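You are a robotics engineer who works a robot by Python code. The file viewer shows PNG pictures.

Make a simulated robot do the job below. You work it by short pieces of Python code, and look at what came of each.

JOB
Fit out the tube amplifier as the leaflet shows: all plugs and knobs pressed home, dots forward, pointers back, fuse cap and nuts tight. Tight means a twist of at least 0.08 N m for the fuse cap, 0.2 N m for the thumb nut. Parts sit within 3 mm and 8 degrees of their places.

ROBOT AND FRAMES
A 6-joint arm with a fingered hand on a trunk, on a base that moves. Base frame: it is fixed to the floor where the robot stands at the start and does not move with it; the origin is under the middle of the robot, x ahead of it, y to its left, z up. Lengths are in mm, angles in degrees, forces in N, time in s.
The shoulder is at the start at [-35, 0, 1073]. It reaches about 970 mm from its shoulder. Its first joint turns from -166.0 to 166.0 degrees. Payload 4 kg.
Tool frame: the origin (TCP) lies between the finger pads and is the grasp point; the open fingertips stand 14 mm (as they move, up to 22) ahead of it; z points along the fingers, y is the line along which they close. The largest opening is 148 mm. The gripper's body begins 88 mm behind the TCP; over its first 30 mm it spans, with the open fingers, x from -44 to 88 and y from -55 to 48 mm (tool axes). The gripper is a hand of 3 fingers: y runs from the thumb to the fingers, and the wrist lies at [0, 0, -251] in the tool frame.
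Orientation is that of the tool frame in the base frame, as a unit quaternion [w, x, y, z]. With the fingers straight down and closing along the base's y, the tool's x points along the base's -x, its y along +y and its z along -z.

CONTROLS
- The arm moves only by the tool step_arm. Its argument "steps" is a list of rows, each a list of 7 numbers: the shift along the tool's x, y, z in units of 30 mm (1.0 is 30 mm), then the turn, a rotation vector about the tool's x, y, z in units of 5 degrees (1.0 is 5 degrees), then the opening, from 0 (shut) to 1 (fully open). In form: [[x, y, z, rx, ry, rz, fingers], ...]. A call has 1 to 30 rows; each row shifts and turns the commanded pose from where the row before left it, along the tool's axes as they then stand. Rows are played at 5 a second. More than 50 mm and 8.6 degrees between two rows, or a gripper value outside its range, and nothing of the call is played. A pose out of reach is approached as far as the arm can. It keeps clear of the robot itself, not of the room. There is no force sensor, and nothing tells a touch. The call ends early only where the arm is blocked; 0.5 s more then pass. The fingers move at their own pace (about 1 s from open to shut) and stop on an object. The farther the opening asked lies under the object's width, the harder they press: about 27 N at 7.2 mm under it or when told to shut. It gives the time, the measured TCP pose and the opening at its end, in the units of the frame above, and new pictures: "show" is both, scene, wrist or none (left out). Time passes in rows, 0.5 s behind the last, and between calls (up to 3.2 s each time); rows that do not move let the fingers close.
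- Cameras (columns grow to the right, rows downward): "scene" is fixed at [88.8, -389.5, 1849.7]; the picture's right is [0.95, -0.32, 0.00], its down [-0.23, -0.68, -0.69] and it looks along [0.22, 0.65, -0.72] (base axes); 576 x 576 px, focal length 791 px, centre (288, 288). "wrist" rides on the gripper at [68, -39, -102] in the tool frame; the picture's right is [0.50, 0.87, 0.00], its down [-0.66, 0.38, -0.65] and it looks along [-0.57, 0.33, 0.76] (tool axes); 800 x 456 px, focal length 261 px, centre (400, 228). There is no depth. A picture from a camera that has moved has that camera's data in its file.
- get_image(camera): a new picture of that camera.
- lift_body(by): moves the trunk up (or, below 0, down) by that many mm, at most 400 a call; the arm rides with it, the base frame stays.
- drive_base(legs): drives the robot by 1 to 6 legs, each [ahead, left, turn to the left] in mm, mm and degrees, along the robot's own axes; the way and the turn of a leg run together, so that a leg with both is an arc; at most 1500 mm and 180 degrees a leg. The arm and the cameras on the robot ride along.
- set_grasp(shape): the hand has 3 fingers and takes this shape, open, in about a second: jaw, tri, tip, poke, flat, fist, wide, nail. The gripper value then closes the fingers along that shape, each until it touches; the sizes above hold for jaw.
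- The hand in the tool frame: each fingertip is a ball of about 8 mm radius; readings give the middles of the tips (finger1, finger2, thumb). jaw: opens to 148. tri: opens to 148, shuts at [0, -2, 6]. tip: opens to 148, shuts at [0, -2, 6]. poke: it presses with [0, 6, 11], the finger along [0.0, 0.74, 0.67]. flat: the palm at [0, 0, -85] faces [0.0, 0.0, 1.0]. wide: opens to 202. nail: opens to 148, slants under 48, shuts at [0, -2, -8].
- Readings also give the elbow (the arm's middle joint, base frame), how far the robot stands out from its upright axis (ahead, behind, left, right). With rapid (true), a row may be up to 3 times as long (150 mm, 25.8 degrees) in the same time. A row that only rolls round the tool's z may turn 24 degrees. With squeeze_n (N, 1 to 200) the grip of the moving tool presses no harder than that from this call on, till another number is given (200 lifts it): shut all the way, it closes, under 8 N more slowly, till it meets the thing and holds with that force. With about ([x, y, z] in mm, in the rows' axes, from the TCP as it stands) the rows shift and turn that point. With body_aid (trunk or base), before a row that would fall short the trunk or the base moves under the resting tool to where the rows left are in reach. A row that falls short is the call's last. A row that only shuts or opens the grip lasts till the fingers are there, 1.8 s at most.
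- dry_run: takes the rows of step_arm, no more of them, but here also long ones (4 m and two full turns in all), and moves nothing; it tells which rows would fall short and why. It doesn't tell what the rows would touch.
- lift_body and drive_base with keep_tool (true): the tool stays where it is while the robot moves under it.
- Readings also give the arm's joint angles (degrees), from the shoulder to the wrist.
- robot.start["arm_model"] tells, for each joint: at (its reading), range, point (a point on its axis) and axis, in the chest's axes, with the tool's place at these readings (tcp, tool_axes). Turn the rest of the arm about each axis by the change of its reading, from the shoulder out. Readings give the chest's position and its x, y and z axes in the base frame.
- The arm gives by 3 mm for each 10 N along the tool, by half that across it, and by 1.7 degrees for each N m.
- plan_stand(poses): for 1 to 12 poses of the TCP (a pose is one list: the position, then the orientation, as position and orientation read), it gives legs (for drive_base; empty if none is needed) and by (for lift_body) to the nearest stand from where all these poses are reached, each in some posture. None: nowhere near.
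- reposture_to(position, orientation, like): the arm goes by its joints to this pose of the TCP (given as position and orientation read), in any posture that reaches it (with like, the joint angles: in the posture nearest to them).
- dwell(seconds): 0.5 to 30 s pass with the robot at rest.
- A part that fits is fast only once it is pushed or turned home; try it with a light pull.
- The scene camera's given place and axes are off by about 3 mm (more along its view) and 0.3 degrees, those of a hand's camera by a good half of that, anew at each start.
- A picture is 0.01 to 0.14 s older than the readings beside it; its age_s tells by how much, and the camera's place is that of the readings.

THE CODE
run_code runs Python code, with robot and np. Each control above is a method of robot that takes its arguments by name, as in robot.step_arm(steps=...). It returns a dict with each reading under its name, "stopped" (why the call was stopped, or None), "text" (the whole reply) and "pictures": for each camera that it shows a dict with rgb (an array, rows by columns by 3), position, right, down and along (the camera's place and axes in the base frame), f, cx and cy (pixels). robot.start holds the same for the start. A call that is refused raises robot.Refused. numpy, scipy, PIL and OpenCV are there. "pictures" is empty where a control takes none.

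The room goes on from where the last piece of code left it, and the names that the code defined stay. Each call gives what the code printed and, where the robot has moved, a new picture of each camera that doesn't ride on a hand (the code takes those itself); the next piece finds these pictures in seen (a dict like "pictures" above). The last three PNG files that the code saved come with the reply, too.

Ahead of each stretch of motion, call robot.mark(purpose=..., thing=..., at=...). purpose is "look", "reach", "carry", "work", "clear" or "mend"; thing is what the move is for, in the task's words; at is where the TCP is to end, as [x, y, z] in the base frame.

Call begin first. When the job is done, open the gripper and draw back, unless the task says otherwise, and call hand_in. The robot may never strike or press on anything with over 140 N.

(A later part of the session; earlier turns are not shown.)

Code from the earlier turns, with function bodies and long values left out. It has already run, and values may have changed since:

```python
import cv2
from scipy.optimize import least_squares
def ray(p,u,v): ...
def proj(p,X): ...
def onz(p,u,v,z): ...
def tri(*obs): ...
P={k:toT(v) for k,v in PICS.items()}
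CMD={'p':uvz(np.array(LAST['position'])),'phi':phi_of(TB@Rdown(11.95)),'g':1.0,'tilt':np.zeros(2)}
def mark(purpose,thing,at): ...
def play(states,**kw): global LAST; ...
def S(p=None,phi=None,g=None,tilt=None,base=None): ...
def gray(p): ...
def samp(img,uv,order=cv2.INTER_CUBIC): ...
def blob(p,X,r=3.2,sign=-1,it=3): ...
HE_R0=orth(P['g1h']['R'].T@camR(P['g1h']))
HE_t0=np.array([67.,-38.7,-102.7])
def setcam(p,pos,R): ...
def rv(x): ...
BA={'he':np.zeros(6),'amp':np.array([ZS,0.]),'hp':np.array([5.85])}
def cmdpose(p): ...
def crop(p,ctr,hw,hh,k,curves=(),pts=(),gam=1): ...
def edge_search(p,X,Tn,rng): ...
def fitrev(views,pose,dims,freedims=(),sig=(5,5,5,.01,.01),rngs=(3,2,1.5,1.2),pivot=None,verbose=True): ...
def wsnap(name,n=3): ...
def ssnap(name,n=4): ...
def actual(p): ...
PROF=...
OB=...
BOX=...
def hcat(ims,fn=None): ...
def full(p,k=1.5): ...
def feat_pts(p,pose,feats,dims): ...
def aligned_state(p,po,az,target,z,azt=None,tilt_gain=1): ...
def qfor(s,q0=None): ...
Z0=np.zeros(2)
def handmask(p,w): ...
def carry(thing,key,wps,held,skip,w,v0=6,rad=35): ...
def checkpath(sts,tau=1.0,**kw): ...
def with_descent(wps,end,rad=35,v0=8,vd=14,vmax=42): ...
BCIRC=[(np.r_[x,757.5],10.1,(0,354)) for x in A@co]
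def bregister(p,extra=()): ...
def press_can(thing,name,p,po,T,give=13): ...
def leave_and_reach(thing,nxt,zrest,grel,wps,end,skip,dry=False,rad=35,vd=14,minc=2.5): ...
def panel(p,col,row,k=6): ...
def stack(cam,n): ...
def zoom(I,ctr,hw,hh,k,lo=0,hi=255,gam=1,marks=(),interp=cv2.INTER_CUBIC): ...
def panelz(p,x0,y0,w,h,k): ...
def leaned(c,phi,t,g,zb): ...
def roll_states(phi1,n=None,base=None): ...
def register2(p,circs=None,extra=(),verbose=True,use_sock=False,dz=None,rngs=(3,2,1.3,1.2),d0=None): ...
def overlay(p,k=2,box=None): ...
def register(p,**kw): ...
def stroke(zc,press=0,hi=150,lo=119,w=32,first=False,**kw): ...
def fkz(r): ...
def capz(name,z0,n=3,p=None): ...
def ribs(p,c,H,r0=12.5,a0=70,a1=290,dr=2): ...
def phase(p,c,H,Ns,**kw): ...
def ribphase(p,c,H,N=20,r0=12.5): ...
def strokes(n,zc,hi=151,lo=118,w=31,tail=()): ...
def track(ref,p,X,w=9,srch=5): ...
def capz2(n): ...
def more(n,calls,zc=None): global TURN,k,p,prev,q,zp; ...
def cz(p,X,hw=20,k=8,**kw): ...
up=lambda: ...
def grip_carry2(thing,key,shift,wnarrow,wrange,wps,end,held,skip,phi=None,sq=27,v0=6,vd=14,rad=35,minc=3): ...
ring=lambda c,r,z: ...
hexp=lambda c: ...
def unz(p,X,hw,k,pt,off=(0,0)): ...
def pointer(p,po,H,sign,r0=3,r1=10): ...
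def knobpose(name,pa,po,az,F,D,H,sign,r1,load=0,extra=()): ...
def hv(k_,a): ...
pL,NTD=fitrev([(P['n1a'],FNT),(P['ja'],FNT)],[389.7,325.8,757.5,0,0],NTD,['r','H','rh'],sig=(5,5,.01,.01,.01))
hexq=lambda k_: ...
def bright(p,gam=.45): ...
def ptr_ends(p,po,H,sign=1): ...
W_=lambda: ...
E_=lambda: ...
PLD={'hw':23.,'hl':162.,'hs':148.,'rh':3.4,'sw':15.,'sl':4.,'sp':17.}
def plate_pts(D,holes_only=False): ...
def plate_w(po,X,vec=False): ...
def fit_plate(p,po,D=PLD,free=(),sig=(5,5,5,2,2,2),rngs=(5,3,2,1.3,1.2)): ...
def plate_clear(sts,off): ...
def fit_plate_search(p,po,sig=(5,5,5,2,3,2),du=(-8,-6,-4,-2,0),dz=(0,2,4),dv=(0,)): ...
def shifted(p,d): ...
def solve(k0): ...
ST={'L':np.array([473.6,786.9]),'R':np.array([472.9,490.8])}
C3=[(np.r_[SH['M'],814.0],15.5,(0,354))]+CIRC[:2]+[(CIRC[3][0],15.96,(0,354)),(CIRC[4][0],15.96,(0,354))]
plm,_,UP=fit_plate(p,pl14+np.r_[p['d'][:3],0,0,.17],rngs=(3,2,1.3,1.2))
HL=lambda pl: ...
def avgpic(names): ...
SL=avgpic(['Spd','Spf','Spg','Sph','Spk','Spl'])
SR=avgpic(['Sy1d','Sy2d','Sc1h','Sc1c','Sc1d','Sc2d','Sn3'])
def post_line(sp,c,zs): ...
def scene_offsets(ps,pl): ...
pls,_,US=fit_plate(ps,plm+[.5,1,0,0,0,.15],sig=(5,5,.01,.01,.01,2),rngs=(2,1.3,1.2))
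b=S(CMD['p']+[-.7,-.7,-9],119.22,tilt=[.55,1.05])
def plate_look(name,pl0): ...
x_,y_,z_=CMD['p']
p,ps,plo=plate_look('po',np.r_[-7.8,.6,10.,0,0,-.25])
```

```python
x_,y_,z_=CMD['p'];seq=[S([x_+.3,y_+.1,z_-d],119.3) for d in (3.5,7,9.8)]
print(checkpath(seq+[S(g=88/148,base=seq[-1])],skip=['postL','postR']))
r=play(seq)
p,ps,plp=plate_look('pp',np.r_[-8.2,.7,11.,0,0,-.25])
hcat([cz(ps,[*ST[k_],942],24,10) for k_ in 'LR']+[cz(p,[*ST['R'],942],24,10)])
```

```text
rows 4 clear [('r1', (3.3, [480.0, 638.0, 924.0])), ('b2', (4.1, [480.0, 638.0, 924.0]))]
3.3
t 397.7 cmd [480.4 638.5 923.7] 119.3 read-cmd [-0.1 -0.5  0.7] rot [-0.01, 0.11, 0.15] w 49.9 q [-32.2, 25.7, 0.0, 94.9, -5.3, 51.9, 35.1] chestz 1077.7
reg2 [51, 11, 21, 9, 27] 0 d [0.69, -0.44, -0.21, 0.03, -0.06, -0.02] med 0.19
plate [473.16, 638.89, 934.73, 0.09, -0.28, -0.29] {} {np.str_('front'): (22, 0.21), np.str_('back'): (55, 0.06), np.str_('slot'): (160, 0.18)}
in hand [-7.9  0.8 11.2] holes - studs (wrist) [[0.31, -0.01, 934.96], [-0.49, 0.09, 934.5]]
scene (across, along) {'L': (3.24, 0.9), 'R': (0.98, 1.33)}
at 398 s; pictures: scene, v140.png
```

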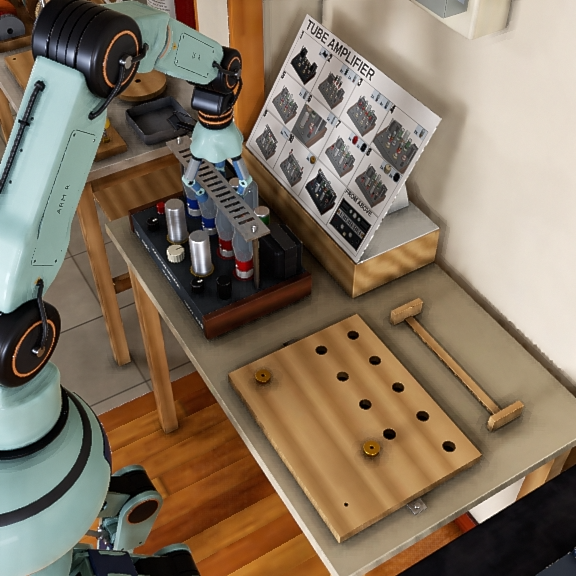

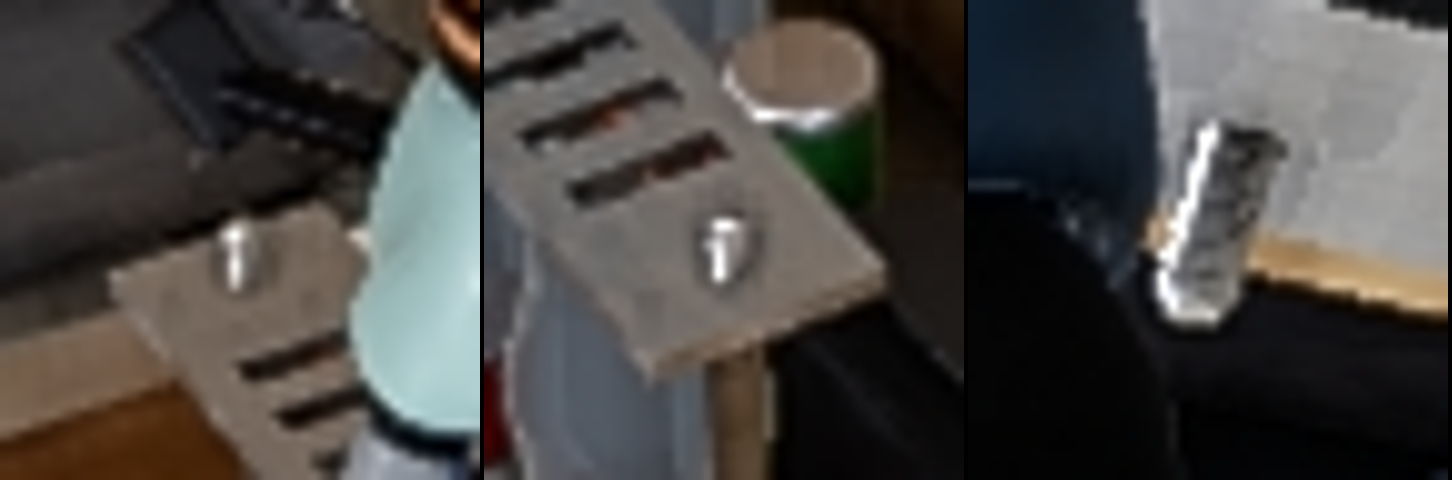

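```python
BOX['guard']=([450.2,476.9,930],[496.2,800.9,935]);PROF['nut']=[(12.9,0),(12.9,13.6)]
n0=np.array([389.3,326.3]);G=38/148
rel=[S(g=88/148)]
W_=lambda:[S([*CMD['p'][:2],950],119.3),S([478,638,978],122,tilt=Z0),S([395,440,960],160,G,Z0),S([*n0,840],180,G,Z0),S([*n0,800],180,G,Z0)]
E_=lambda:S([*n0,770.8],180,G,Z0)
keep={k_:np.copy(v) for k_,v in CMD.items()};CMD.update(rel[-1]);go=with_descent(W_(),E_(),rad=25);c=checkpath(go,skip=['board','deck','table']);CMD.update(keep)
print([np.round(np.r_[s['p'],s['g']*148]).tolist() for s in go])
if c>2.5:
    mark('clear','guard plate',rel[-1]['p']);play(rel,squeeze_n=15)
    mark('reach','thumb nut',go[-1]['p']);r=play(go);print(r['fingertips'])
    p=wsnap('t1a',4);handmask(p,36);register2(p,BCIRC,d0=np.array([1.6,-.7,1.7,0,-.1,0]),rngs=(4,3,2,1.3,1.2));h=actual(p)[0];print(h)
    FN2=[('c','r','H',0,354),('c','rh','H',0,354)]
    pL,_=fitrev([(p,FN2)],[390.8,325.7,757.5,0,0],NTD,sig=(5,5,.01,.01,.01));print(pL[:3]-h)
    hcat([full(p,1.5)]);hcat([cz(p,pL[:3]+[0,0,8],45,8,curves=[feat_pts(p,pL,FN2,NTD)[0]])])
```

```text
rows 16 clear [('guard', (1.6, [480.0, 638.0, 938.0])), ('nutL', (4.6, [389.0, 326.0, 777.0])), ('postR', (10.9, [427.0, 517.0, 966.0]))]
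[[480.0, 638.0, 938.0, 88.0], [479.0, 638.0, 966.0, 88.0], [465.0, 606.0, 975.0, 80.0], [449.0, 569.0, 972.0, 71.0], [433.0, 531.0, 968.0, 61.0], [417.0, 493.0, 965.0, 51.0], [402.0, 456.0, 961.0, 42.0], [394.0, 422.0, 941.0, 38.0], [393.0, 394.0, 911.0, 38.0], [391.0, 366.0, 881.0, 38.0], [390.0, 338.0, 851.0, 38.0], [389.0, 326.0, 820.0, 38.0], [389.0, 326.0, 800.0, 38.0], [389.0, 326.0, 789.0, 38.0], [389.0, 326.0, 777.0, 38.0], [389.0, 326.0, 771.0, 38.0]]
at 398 s; pictures: none, as the robot has not moved
```

```python
rel=[S(g=96/148)]
keep={k_:np.copy(v) for k_,v in CMD.items()};CMD.update(rel[-1]);go=with_descent(W_(),E_(),rad=25);c=checkpath(go,skip=['board','deck','table']);CMD.update(keep)
if c>2.5:
    mark('clear','guard plate',rel[-1]['p']);play(rel,squeeze_n=15)
    mark('reach','thumb nut',go[-1]['p']);r=play(go);print(r['fingertips'])
    p=wsnap('t1a',4);handmask(p,36);register2(p,BCIRC,d0=np.array([1.6,-.7,1.7,0,-.1,0]),rngs=(4,3,2,1.3,1.2));h=actual(p)[0];print(h)
    FN2=[('c','r','H',0,354),('c','rh','H',0,354)]
    pL,_=fitrev([(p,FN2)],[390.8,325.7,757.5,0,0],NTD,sig=(5,5,.01,.01,.01));print(pL[:3]-h)
    hcat([full(p,1.5)]);hcat([cz(p,pL[:3]+[0,0,8],45,8,curves=[feat_pts(p,pL,FN2,NTD)[0]])])
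```

```text
rows 16 clear [('guard', (3.6, [480.0, 638.0, 938.0])), ('nutL', (4.6, [389.0, 326.0, 777.0])), ('postR', (9.9, [427.0, 517.0, 966.0]))]
t 398.4 cmd [480.4 638.5 923.7] 119.3 read-cmd [ 0.  -0.5  0.8] rot [-0.01, 0.11, 0.15] w 95.5 q [-32.2, 25.7, 0.0, 94.9, -5.2, 51.9, 35.1] chestz 1077.7
t 402.0 cmd [389.3 326.3 770.8] 180.0 read-cmd [ 1.5 -0.5  3.4] rot [-0.15, -0.07, 0.3] w 39.1 q [5.6, 26.4, 0.0, 130.6, 3.4, 13.2, -69.7] chestz 1077.8
[[23.3, 12.4, 4.7], [-23.6, 12.4, 6.2], [0.1, -26.7, 6.0]]
reg2 [0, 40, 0, 60, 0, 60, 0, 0, 60] 0 d [2.18, -0.31, 3.64, -0.15, -0.22, 0.19] med 0.17
[391.5 326.  774.4]
fit [390.56, 325.33, 757.5, 0.0, -0.0] {} med px [0.21] n [(119, 120)]
[ -0.9  -0.7 -16.9]
at 402 s; pictures: scene, v141.png, v142.png
```

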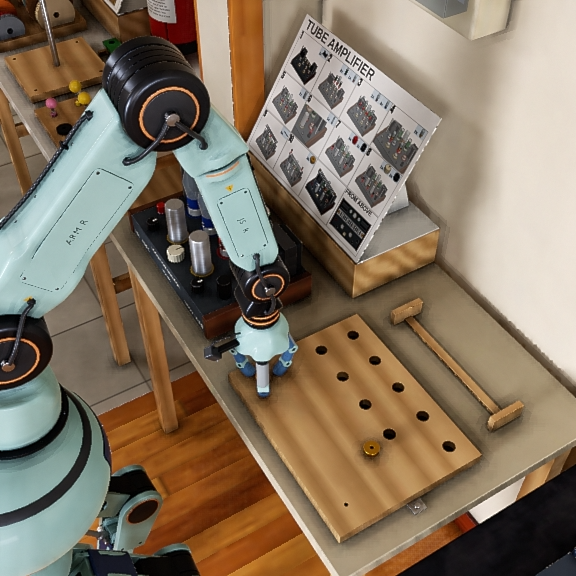

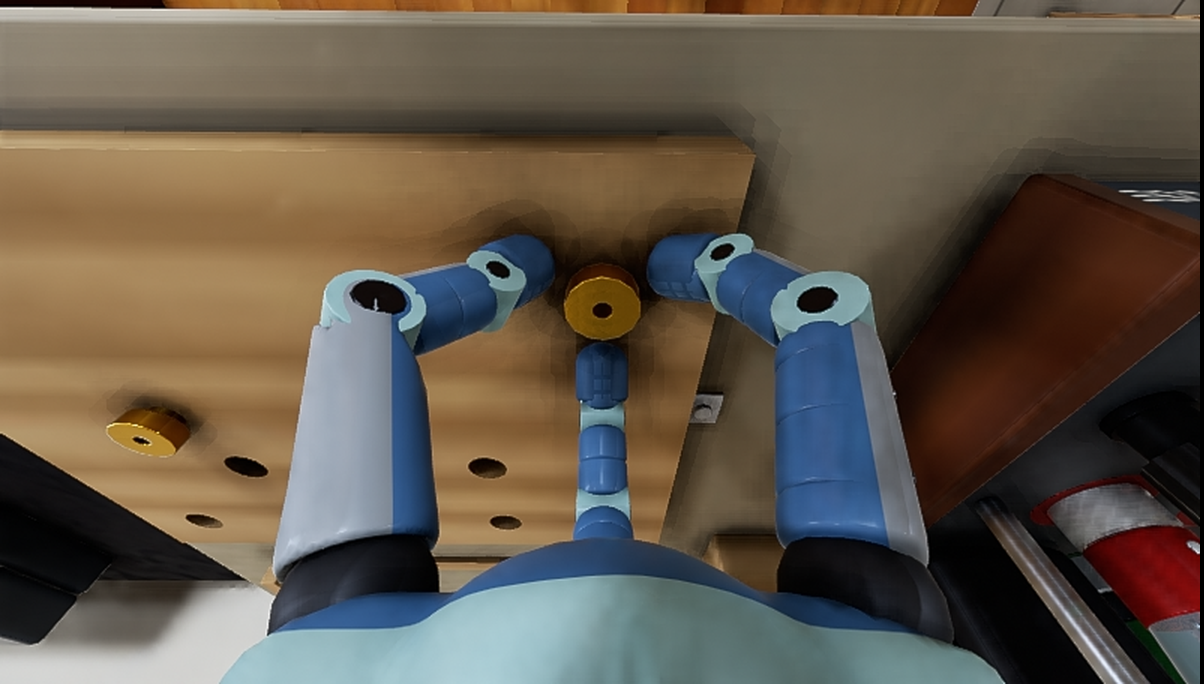

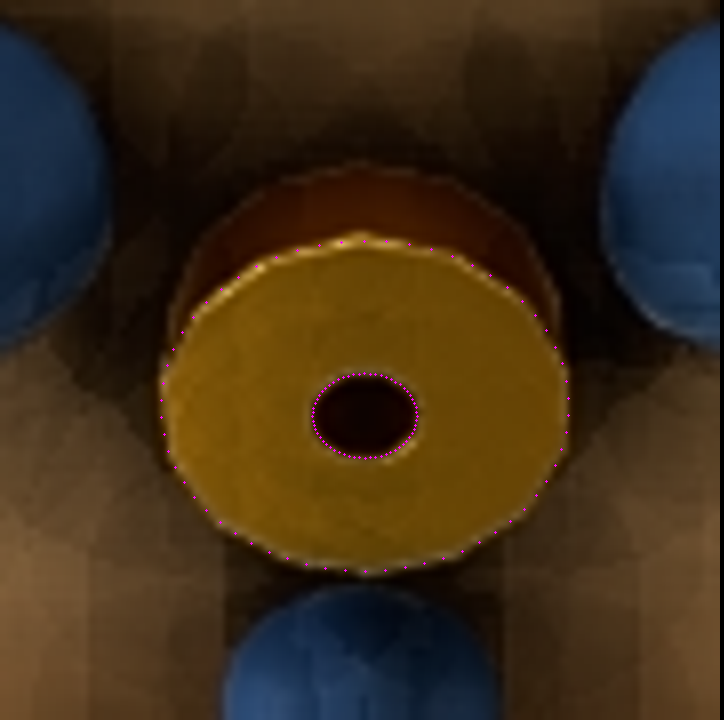

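```python
NTD['hb']=4.
_,d_=fitrev([(p,FN2+[('c','r','hb',-50,50)])],pL,NTD,['hb','r','rh'],sig=(5,5,.01,.01,.01));NTD.update(d_)
tL=ST['L']+[-.6,1.5];PHN=195
W_=lambda:[S([*CMD['p'][:2],820],PHN,0),S([395,440,985],PHN,0),S([460,720,998],PHN,0),S([*tL,996],PHN,0)]
E_=lambda:S([*tL,971],PHN,0)
def grip_carry3(thing,key,shift,phi,wnarrow,wrange,wps,end,held,skip,sq=15):
    a=S(CMD['p']+shift,phi,g=wnarrow/148);n=max(2,int(np.ceil(abs(phi-CMD['phi'])/8)))
    pre=[S(CMD['p']+np.array(shift)*min(1,(i+1)/(n-.5)),CMD['phi']+(phi-CMD['phi'])*(i+1)/n,wnarrow/148) for i in range(n)]
    r=play(pre+[a,S(g=0,base=a)],squeeze_n=sq);print(r['fingertips'])
    tp=np.array(r['fingertips']);wd=2*np.hypot(tp[:,0],tp[:,1]).mean()-10;print('width by the tips',round(wd,1))
    if not wrange[0]<wd<wrange[1]: print('odd width');return None
    OB.pop(key,None);st_=with_descent(wps(),end(),rad=35,v0=6,vd=11);c=checkpath(st_,w=26,held=held,skip=['board','table']+skip)
    if c<3: print('not played');return None
    mark('carry',thing,st_[-1]['p']);r=play(st_);print(r['fingertips']);return st_
st_=grip_carry3('thumb nut','nutL',[-.9,-.7,-2.1],PHN,31,(22,30),W_,E_,(15,12.9),[])
if st_:
    p=wsnap('t1c',5);hcat([full(p,1.75)])
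```

```text
fit [390.56, 325.34, 757.5, 0.0, -0.0] {'hb': 4.57, 'r': 12.95, 'rh': 3.15} med px [0.09] n [(137, 137)]
t 403.0 cmd [388.4 325.6 768.7] 195.0 read-cmd [ 1.  -2.1  2.9] rot [-0.33, 0.08, 0.03] w 33.6 q [5.6, 26.8, 0.0, 130.8, 2.5, 12.8, -83.7] chestz 1077.7
[[15.3, 9.1, 2.6], [-15.4, 8.1, 2.9], [0.1, -18.8, 3.6]]
width by the tips 26.0
rows 20 clear [('postL', (9.0, [473.0, 788.0, 971.0])), ('guard', (21.0, [473.0, 788.0, 971.0])), ('postR', (40.2, [404.0, 476.0, 980.0]))]
t 407.4 cmd [473.  788.4 971. ] 195.0 read-cmd [ 0.9 -2.6  0.1] rot [-0.25, -0.06, 0.14] w 32.1 q [-46.0, 35.9, 0.0, 70.1, -7.7, 67.5, -27.3] chestz 1077.7
[[15.3, 9.1, 2.6], [-15.4, 8.1, 2.9], [0.1, -20.6, 4.5]]
at 407 s; pictures: scene, v143.png
```

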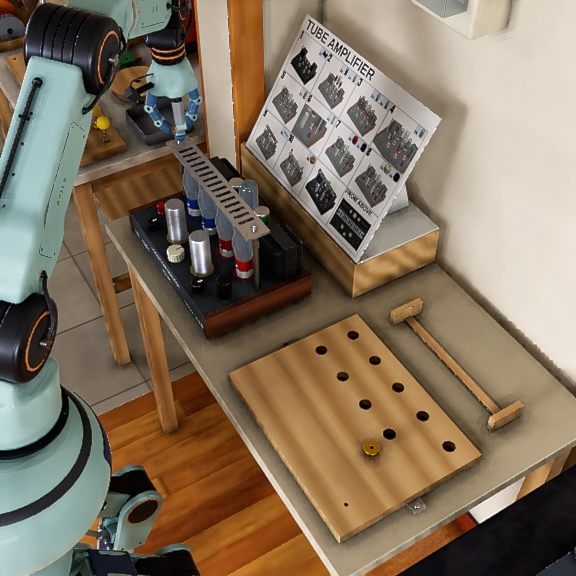

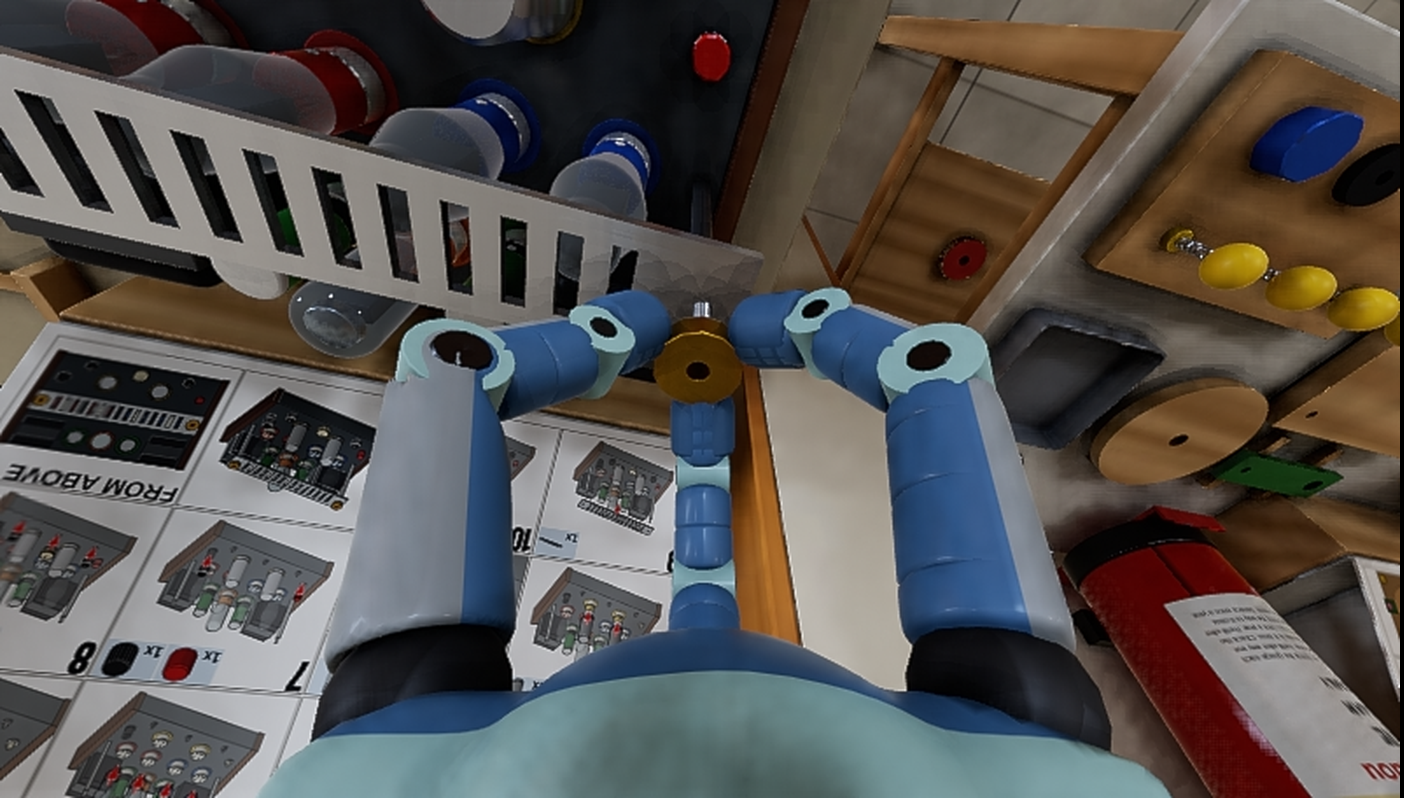

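```python
PL0=np.array([473.2,638.85,934.85,0,0,-.2])
def reg_plate(p,d0=(.7,-.5,.3),w=24,verbose=True,sig=(3,3,3,.4,.4,.6)):
    """register a wrist picture on the guard plate as it lies on the posts"""
    t,R=cmdpose(p);pos=t+np.array(d0)+R@(HE_t0+BA['he'][:3]);Rc=R@rv(BA['he'][3:])@HE_R0;setcam(p,pos,Rc);handmask(p,w)
    c0=t-PL0[:3];c0[2]=0   # pivot near the hand
    po=PL0.copy();X,Tn,tag=plate_pts(PLD);keep_=(tag!='hole')&(np.hypot(X[:,0],np.abs(X[:,1])-148)>17);X=plate_w(PL0,X[keep_]);Tn=plate_w(PL0,Tn[keep_],True);d=np.r_[d0,0,0,0]
    def cam(d): R2=rv(d[3:])@R;return t+d[:3]+R2@(HE_t0+BA['he'][:3]),R2@rv(BA['he'][3:])@HE_R0
    def pr(d,X): pos,Rc=cam(d);Y=(X-pos)@Rc;return Y[:,:2]/Y[:,2:]*p['f']+[p['cx'],p['cy']]
    for rng in (5,3,2,1.3,1.2):
        setcam(p,*cam(d));q,n,ok=edge_search(p,X,Tn,rng);ok&=(q[:,0]>3)&(q[:,0]<797)&(q[:,1]>3)&(q[:,1]<453)&((X-p['position'])@p['along']>20);ok&=~p['mask'][np.clip(q[:,1].astype(int),0,455),np.clip(q[:,0].astype(int),0,799)]
        def f(d):
            r=((pr(d,X[ok])-q[ok])*n[ok]).sum(1)/(.35*rng);return np.r_[np.sign(r)*np.sqrt(np.log1p(r*r*2)/2),(d-np.r_[d0,0,0,0])/sig]
        d=least_squares(f,d).x
    setcam(p,*cam(d));p['d']=d;p['used']=X[ok]
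    if verbose: print('on plate',int(ok.sum()),'d',np.round(d,2).tolist(),'med',round(float(np.median(np.abs(((pr(d,X[ok])-q[ok])*n[ok]).sum(1)))),2))
p=P['t1c'];reg_plate(p,sig=(3,3,3,.2,.2,.5));h=actual(p)[0];print(h)
FN3=[('c','r','H',0,354),('c','rh','H',0,354),('c','r','hb',-45,45)]
po,_=fitrev([(p,FN3)],[h[0]-.4,h[1]-1.6,h[2]-14,0,0],NTD,sig=(3,3,1.5,3,3),rngs=(4,2.5,1.5,1.2));print(po[:3]-h)
qs,_=fitrev([(p,[('s',2.9,1,5),('c',3.4,0,-60,60)])],[*ST['L'],934.85,0,0],{},sig=(1,1,.01,.01,.01),rngs=(2,1.5,1.2))
print('plate hole',HL(PL0)[0])
hcat([cz(p,[*ST['L'],955],42,11,gam=.8),cz(p,[*ST['L'],955],42,7,gam=.8,curves=[feat_pts(p,po,FN3,NTD)[0],feat_pts(p,qs,[('s',2.9,1,5),('c',3.4,0,-60,60)],{})[0]])])
```

```text
on plate 254 d [-0.41, -1.18, 0.14, -0.03, 0.01, 0.12] med 0.07
[472.6 787.2 971.1]
fit [475.37, 786.26, 954.9, 2.28, -2.52] {} med px [0.16] n [(123, 136)]
[  2.8  -1.  -16.2]
fit [473.9, 786.63, 934.85, 0.0, 0.0] {} med px [0.22] n [(48, 49)]
plate hole [473.7 786.8 934.9]
at 407 s; pictures: v144.png
```

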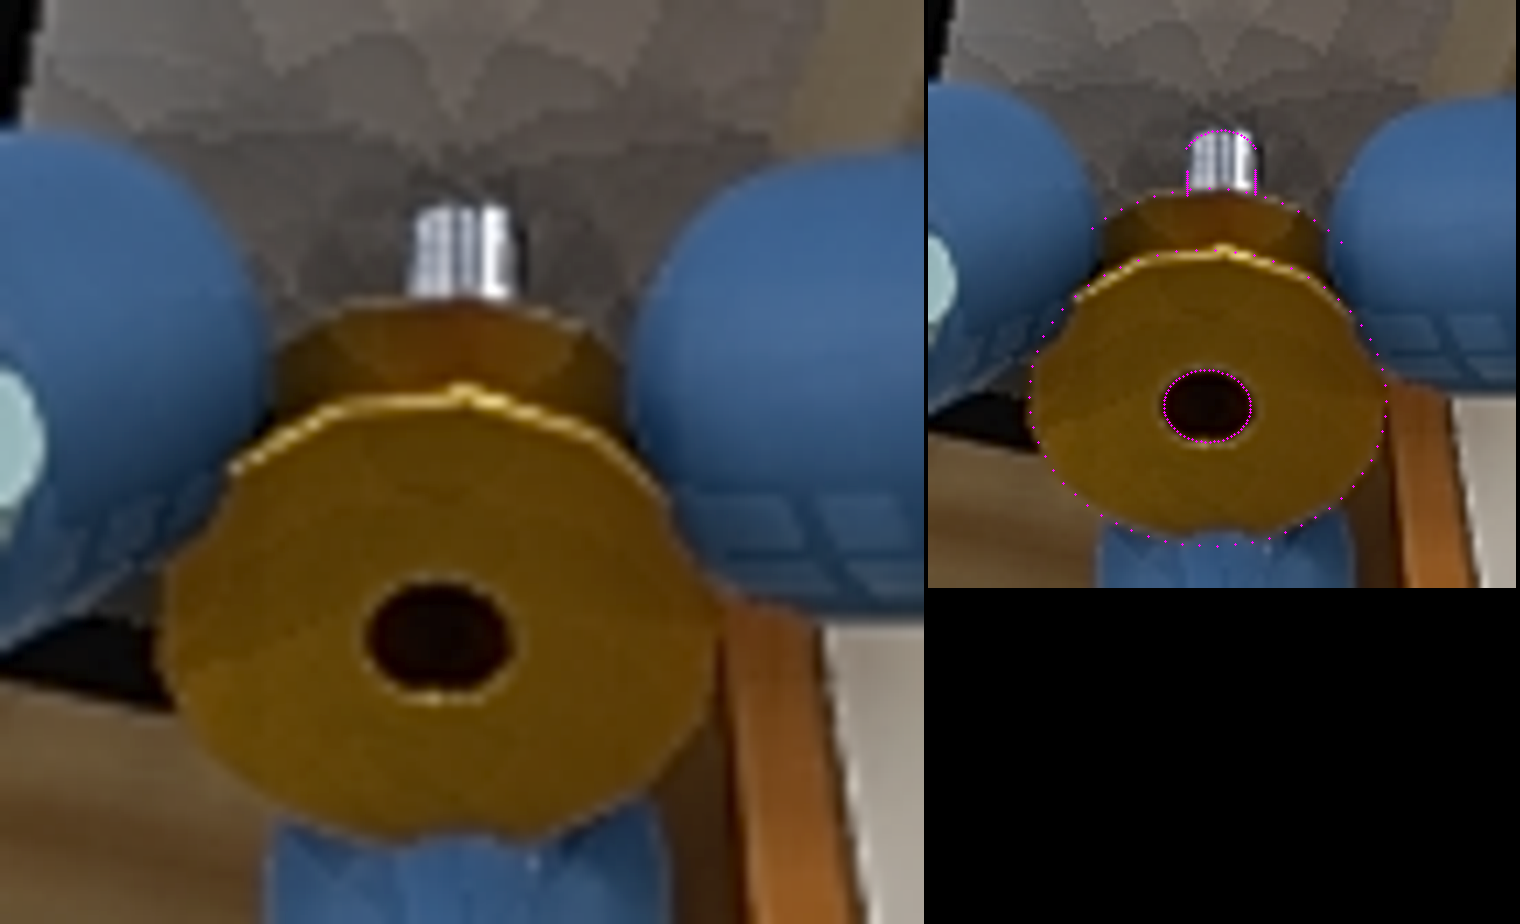

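```python
def nut_pts(p,x,D,hide):
    """x: centre of the foot, tilt x, tilt y, turn; edges of the 12-sided disc and the hole"""
    Rt=rv([x[3],x[4],0]);c=np.array(x[:3]);cam=Rt.T@(p['position']-c);ac=np.degrees(np.arctan2(cam[1],cam[0]));X=[];Tn=[];tag=[]
    for i in range(12):
        a0=np.radians(x[5]+30*i);a1=a0+np.radians(30);A=D['R']*np.array([np.cos(a0),np.sin(a0),0]);B=D['R']*np.array([np.cos(a1),np.sin(a1),0])
        for s in (.15,.33,.5,.67,.85):
            for nm,z in(('top',D['H']),('low',D['hb'])): X.append(A+(B-A)*s+[0,0,z]);Tn.append((B-A)/np.linalg.norm(B-A));tag.append(nm)
    for a in np.radians(np.arange(0,360,10)): X.append([D['rh']*np.cos(a),D['rh']*np.sin(a),D['H']]);Tn.append([-np.sin(a),np.cos(a),0]);tag.append('hole')
    X=np.array(X);tag=np.array(tag);rel=np.abs((np.degrees(np.arctan2(X[:,1],X[:,0]))-ac+180)%360-180)
    vis=(tag=='hole')|((tag=='low')&(rel<(36 if hide else 60)))|((tag=='top')&(rel>72)&(~((rel>160)|(rel<84)) if hide else True))
    return c+X@Rt.T,np.array(Tn)@Rt.T,vis,tag
def fit_nut(p,x0,D,free=(),sig=(3,3,3,4,4,20),hide=True,rngs=(3,2,1.3,1.2),turns=(0,10,20)):
    best=None
    for t_ in turns:
        x0_=np.array(x0,float);x0_[5]+=t_;x=np.r_[x0_,[D[k] for k in free]]
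        for rng in rngs:
            dd=lambda x:dict(D,**dict(zip(free,x[6:])));X,Tn,vis,tag=nut_pts(p,x,dd(x),hide);q,n,ok=edge_search(p,X,Tn,rng);ok&=vis
            res=lambda x:((proj(p,nut_pts(p,x,dd(x),hide)[0])-q)*n).sum(1)[ok]
            def f(x): r=res(x)/(.25*rng);return np.r_[np.sign(r)*np.sqrt(np.log1p(r*r*2)/2),(x[:6]-x0_)/sig,(x[6:]-[D[k] for k in free])/2]
            s=least_squares(f,x,x_scale='jac');x=s.x
        e=np.mean(np.minimum(np.abs(res(x)),.6))
        if best is None or e<best[0]: best=(e,x,dd(x),X[ok],int(ok.sum()))
    print('nut',np.round(best[1][:6],2).tolist(),{k:round(float(best[2][k]),2) for k in free},'err',round(best[0],3),best[4]);return best[1][:6],best[2],best[3]
N12={'R':13.2,'H':13.46,'hb':4.57,'rh':3.15}
xa,N12,Qa=fit_nut(P['t1a'],[390.56,325.34,757.5,0,0,0],N12,free=('R','hb','rh'),sig=(3,3,.01,.01,.01,20),hide=False,turns=(0,))
xc,_,Qc=fit_nut(p,[474.5,786.2,955.5,0,0,15],N12);print(xc[:3]-h)
xc2,_,_=fit_nut(p,[474.5,786.2,955.5,0,0,xc[5]],N12,sig=(3,3,3,.7,.7,20),turns=(0,));print(xc2[:3]-h)
ps=ssnap('St1c',8)
hcat([cz(P['t1a'],[390.56,325.34,766],36,8,gam=.8,curves=[Qa]),cz(p,[*ST['L'],962],36,8,gam=.8,curves=[Qc]),cz(ps,[*ST['L'],955],20,14,curves=[nut_pts(ps,xc,N12,0)[0][:120:5],np.array([[*ST['L'],z] for z in(935,946.8)])])])
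```

```text
nut [390.58, 325.34, 757.5, 0.0, -0.0, 1.0] {'R': 13.33, 'hb': 4.58, 'rh': 3.15} err 0.188 92
nut [475.99, 786.51, 954.08, 2.8, -2.46, 33.75] {} err 0.218 68
[  3.4  -0.7 -17.1]
nut [475.53, 786.09, 954.09, 0.5, -0.46, 39.43] {} err 0.304 71
[  2.9  -1.1 -17.1]
at 407 s; pictures: v145.png
```

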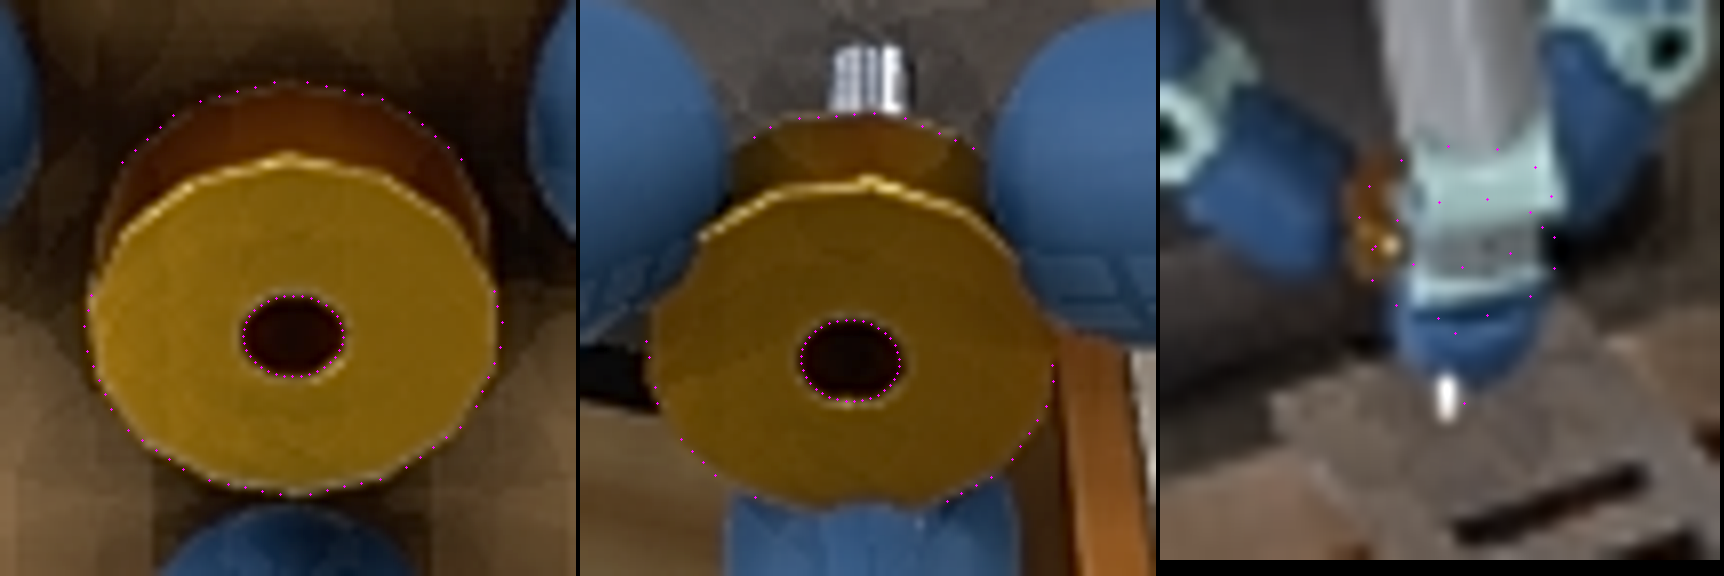

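```python
xc3,N3,Qc=fit_nut(p,[472.3,785.3,958.2,0,0,5],N12,free=('R','rh','hb'),sig=(3,3,.05,4,4,20),turns=(0,));print(xc3[:3]-h,'top centre',xc3[:3]+rv([xc3[3],xc3[4],0])@[0,0,13.46])
xc4,N4,Qc4=fit_nut(p,[472.3,785.3,958.2,0,0,5],N12,free=('R','rh'),sig=(3,3,.05,4,4,20),turns=(0,),rngs=(2,1.3,1.2))
cam=ps['position'];d=np.r_[ST['L']-cam[:2],0];d/=np.linalg.norm(d);e=np.array([d[1],-d[0],0]);s=np.arange(-22,0,.5)
for z in (964,967,970):
    I=samp(ps['rgb'].astype(np.float32),proj(ps,np.r_[ST['L'],z]+e*s[:,None]));print(z,[(float(a),int(b[0]-b[2])) for a,b in zip(s,I)][4:28:2])
hcat([cz(p,[*ST['L'],962],36,11,gam=.8,curves=[Qc]),cz(ps,[*ST['L'],955],20,14,curves=[nut_pts(ps,xc3,N3,0)[0][:120:5],np.array([[*ST['L'],z] for z in(935,946.8)])])])
```

```text
nut [471.71, 785.67, 958.2, 2.54, 2.83, 8.09] {'R': 13.18, 'rh': 3.19, 'hb': 5.97} err 0.178 70
[ -0.9  -1.5 -12.9] top centre [472.4 785.1 971.6]
nut [472.18, 785.95, 958.2, 3.6, 1.04, -1.65] {'R': 12.81, 'rh': 3.16} err 0.201 71
964 [(-20.0, -72), (-19.0, -69), (-18.0, -63), (-17.0, -58), (-16.0, -46), (-15.0, -33), (-14.0, -10), (-13.0, 12), (-12.0, 42), (-11.0, 63), (-10.0, 80), (-9.0, 82)]
967 [(-20.0, -71), (-19.0, -68), (-18.0, -63), (-17.0, -59), (-16.0, -47), (-15.0, -36), (-14.0, -11), (-13.0, 11), (-12.0, 41), (-11.0, 60), (-10.0, 73), (-9.0, 71)]
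970 [(-20.0, -68), (-19.0, -64), (-18.0, -61), (-17.0, -56), (-16.0, -48), (-15.0, -34), (-14.0, -13), (-13.0, 8), (-12.0, 33), (-11.0, 53), (-10.0, 64), (-9.0, 66)]
at 407 s; pictures: v146.png
```

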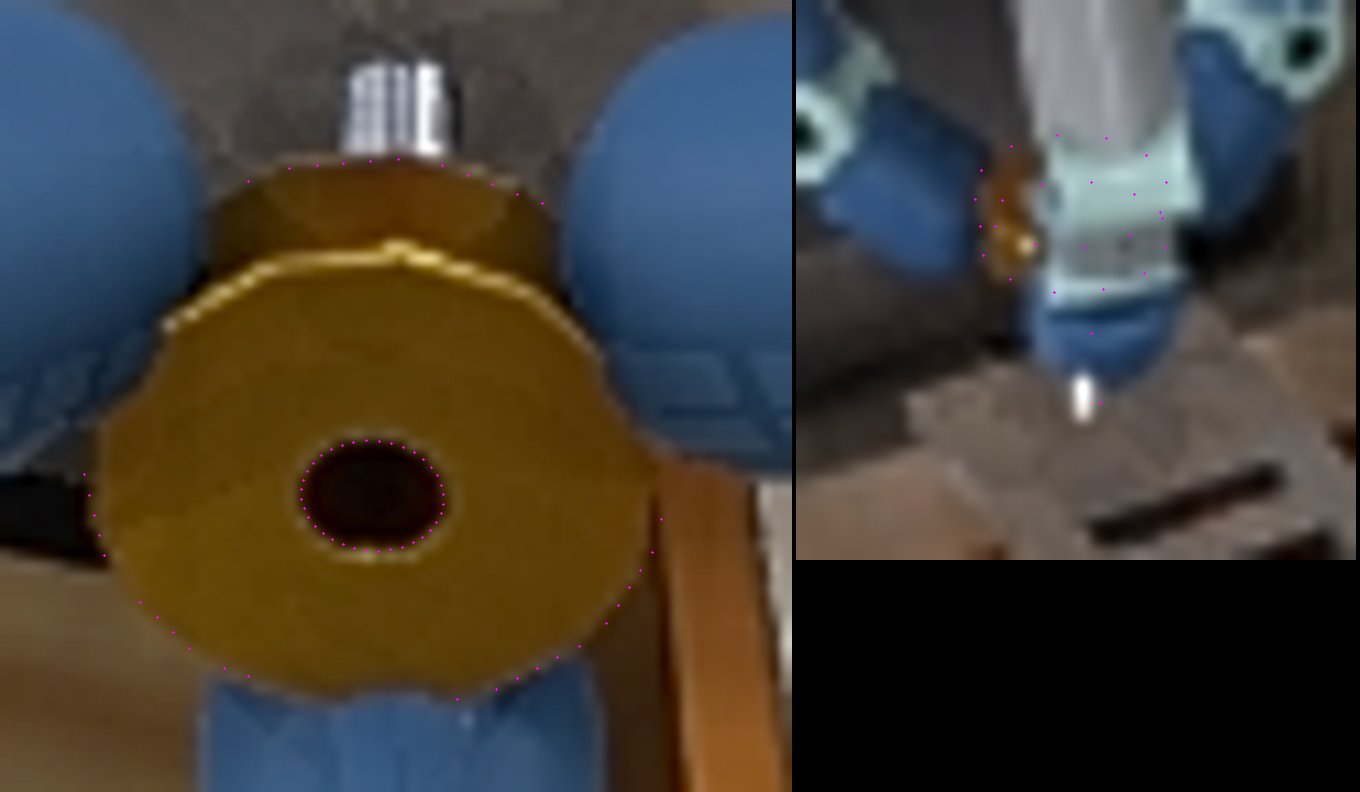

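```python
STL=np.array([473.85,786.65])
poN=np.array([472.15,785.8,958.2,2.6,.3])
a=aligned_state(p,poN,None,STL,943.8);print(a)
seq=[S(a['p']+[0,0,dz],base=a) for dz in (12,9,6,4,2,0)]
mark('work','thumb nut',a['p']);r=play(seq);print(r['fingertips'])
def nut_look(name,ref_=None,zg=944,c=None,hide=True,d0=(-.3,-1,.3),show=True):
    c=STL if c is None else c
    p=wsnap(name,4);reg_plate(p,d0=d0,sig=(3,3,3,.3,.3,1.));h=actual(p)[0]
    best=None
    import io,contextlib
    for z in np.arange(zg-6,zg+4.1,1):
        X=np.array([[c[0]+3.15*np.cos(a),c[1]+3.15*np.sin(a),z+13.46] for a in np.radians(np.arange(0,360,20))]);g=gray(p);cc=X.mean(0)
        sc=samp(g,proj(p,cc+(X-cc)*1.45)).mean()-samp(g,proj(p,cc+(X-cc)*.7)).mean()
        if best is None or sc>best[0]: best=(sc,z)
    q,_=fitrev([(p,[('c','rh','H',0,354)])],[*c,best[1],0,0],{'rh':3.15,'H':13.46},sig=(.05,.05,5,.01,.01),rngs=(2,1.5,1.2),verbose=False)
    tp=np.array(p['read']['fingertips']);tw=(np.degrees(np.arctan2(tp[:,1],tp[:,0]))-[30,150,-90])
    print(name,'hand',np.round(h,2),'nut foot z',round(q[2],2),'in hand',round(q[2]-h[2],2),'tip twist',np.round(tw,1),'tips z',tp[:,2])
    if show: hcat([cz(p,[*c,q[2]+8],42,9,gam=.8,curves=[feat_pts(p,q,FN3,NTD)[0]]),full(p,1)])
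    return p,q
pq,q=nut_look('t1d')
```

```text
{'p': array([474.6, 789.8, 956.5]), 'phi': 194.99999769567137, 'g': 0.0, 'tilt': array([-2.6, -0.3])}
t 408.8 cmd [474.6 789.8 956.5] 195.0 read-cmd [-0.4 -1.3  4.4] rot [0.21, -0.3, 0.15] w 32.8 q [-46.7, 38.0, 0.0, 68.3, -9.9, 68.7, -25.7] chestz 1077.8
[[14.3, 7.4, 3.0], [-15.4, 8.1, 2.9], [0.4, -20.5, 3.1]]
on plate 245 d [-0.22, -0.96, 4.16, 0.17, -0.24, 0.06] med 0.08
t1d hand [474.4 788.9 960.6] nut foot z 949.46 in hand -11.18 tip twist [-2.6  2.3  1.1] tips z [3.  2.9 3.1]
at 409 s; pictures: scene, v147.png
```

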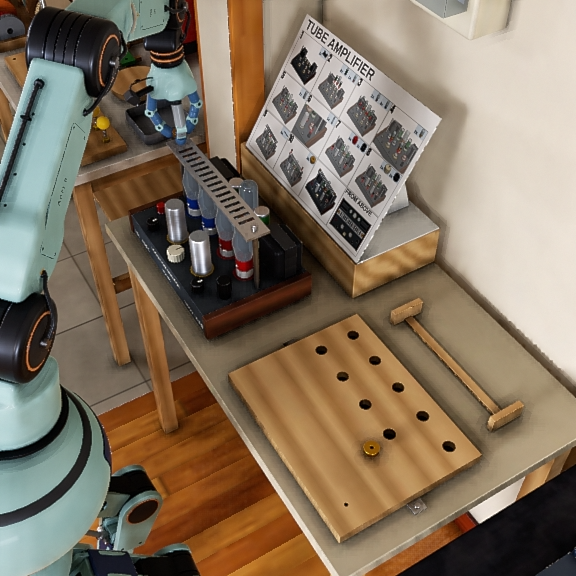

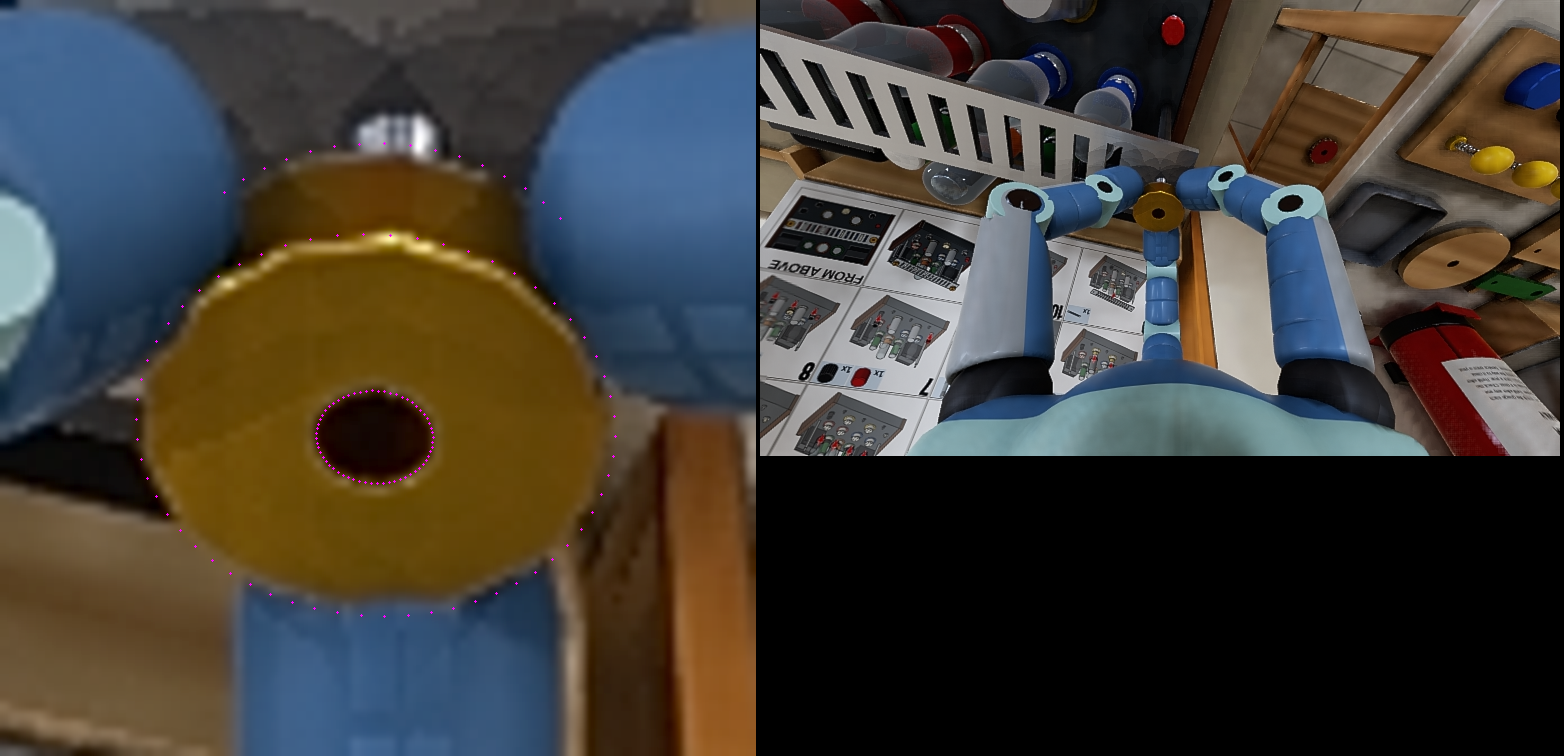

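```python
def holepx(p,X):
    px,c,bg=blob(p,X,r=5.5);return (p,*px)
for nm,c,names in (('L',[390.7,325.5,771],['n1a','t1a','ja','n3c','n3d','g1h']),('R',[466.4,114.1,771],['n2a','n3a','ka','t1a','n1a','g2h'])):
    X=np.array(c,float)
    for _ in range(2): obs=[holepx(P[n],X) for n in names];X,e_=tri(*obs)
    print(nm,np.round(X,2),e_)
ps=ssnap('St1d',8)
for z in (953,956,959):
    I=samp(ps['rgb'].astype(np.float32),proj(ps,np.r_[ST['L'],z]+e*s[:,None]));print(z,[(float(a),int(b[0]-b[2])) for a,b in zip(s,I)][8:28:2])
hcat([cz(P['t1a'],[466.4,114.1,765],32,9,gam=.8,curves=[feat_pts(P['t1a'],[466.4,114.1,757.5,0,0],FN3+[('c',8.5,0,-60,60)],NTD)[0]]),cz(ps,[*ST['L'],950],20,14,curves=[np.array([[*ST['L'],z] for z in(935,946.8)]),ring(ST['L'],12.9,960.5),ring(ST['L'],12.9,951.6)])])
```

```text
L [390.  325.6 771.4] [0.7, 0.3, 0.3, 0.3, 0.1, 0.3]
R [465.9 113.6 771.5] [0.9, 0.9, 0.3, 0.3, 0.3, 1.5]
953 [(-18.0, -62), (-17.0, -58), (-16.0, -53), (-15.0, -46), (-14.0, -35), (-13.0, -20), (-12.0, -1), (-11.0, 17), (-10.0, 34), (-9.0, 46)]
956 [(-18.0, -69), (-17.0, -64), (-16.0, -61), (-15.0, -52), (-14.0, -42), (-13.0, -23), (-12.0, -5), (-11.0, 21), (-10.0, 40), (-9.0, 55)]
959 [(-18.0, -67), (-17.0, -62), (-16.0, -59), (-15.0, -49), (-14.0, -39), (-13.0, -19), (-12.0, 0), (-11.0, 26), (-10.0, 44), (-9.0, 57)]
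at 409 s; pictures: v148.png
```

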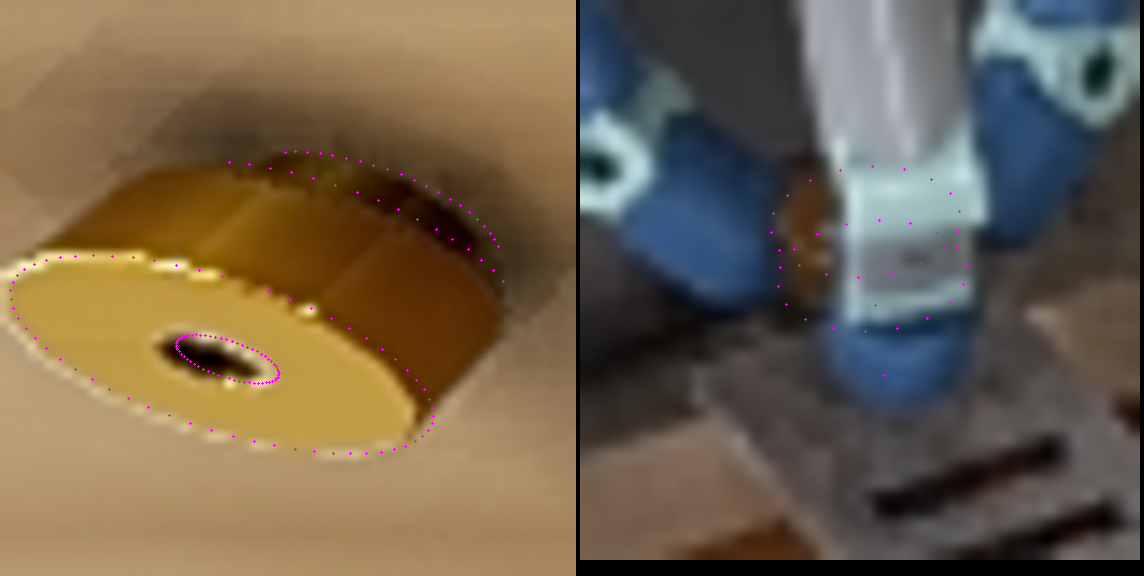

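```python
NTD.update(H=14.0,hb=5.0,r=12.75)
b=S(CMD['p']+[-1.55,-.45,0])
seq=[S(CMD['p']+[0,0,4.6]),S(b['p']+[0,0,4.8],base=b),S(b['p']+[0,0,4.6],base=b),S(b['p']+[0,0,2.4],base=b),S(b['p']+[0,0,.5],base=b)]
mark('work','thumb nut',seq[-1]['p']);r=play(seq);print(r['fingertips'])
def nut_look(name,zg=944,c=None,d0=(-.3,-1,.3),show=True):
    c=STL if c is None else c
    p=wsnap(name,4);reg_plate(p,d0=d0,sig=(3,3,3,.3,.3,1.));h=actual(p)[0];best=None;g=gray(p)
    for z in np.arange(zg-8,zg+6.1,1):
        X=ring(c,3.15,z+14);cc=X.mean(0);sc=samp(g,proj(p,cc+(X-cc)*1.45)).mean()-samp(g,proj(p,cc+(X-cc)*.7)).mean()
        if best is None or sc>best[0]: best=(sc,z)
    px,_,_=blob(p,[*c,best[1]+14],r=5.5);o,d=ray(p,*px);t_=((c-o[:2])@d[:2])/(d[:2]@d[:2]);X=o+t_*d;q=np.r_[X[:2],X[2]-14,0,0]
    tp=np.array(p['read']['fingertips']);tw=(np.degrees(np.arctan2(tp[:,1],tp[:,0]))-[30,150,-90])
    print(name,'hand',np.round(h,2),'nut foot z',round(q[2],2),'beside the axis',np.round(X[:2]-c,2),'in hand',round(q[2]-h[2],2),'px',np.round(px,1),'tip twist',np.round(tw,1),'tips z',tp[:,2])
    if show: hcat([cz(p,[*c,q[2]+8],42,9,gam=.8,curves=[feat_pts(p,q,FN3,NTD)[0]]),full(p,1)])
    return p,q
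pq,q=nut_look('t1e')
```

```text
t 410.0 cmd [473.1 789.4 957. ] 195.0 read-cmd [ 0.3 -1.1  1.1] rot [-0.01, -0.24, 0.15] w 31.9 q [-46.7, 37.9, 0.0, 69.0, -9.9, 68.2, -25.5] chestz 1077.7
[[14.4, 9.2, 3.2], [-16.2, 7.9, 4.3], [-0.1, -18.9, 3.3]]
on plate 230 d [-0.3, -0.79, 0.16, 0.12, -0.21, 0.09] med 0.07
t1e hand [472.8 788.6 957.1] nut foot z 942.7 beside the axis [-0.1  0.3] in hand -14.43 px [399.3 213. ] tip twist [ 2.6  4.  -0.3] tips z [3.2 4.3 3.3]
at 410 s; pictures: scene, v149.png
```

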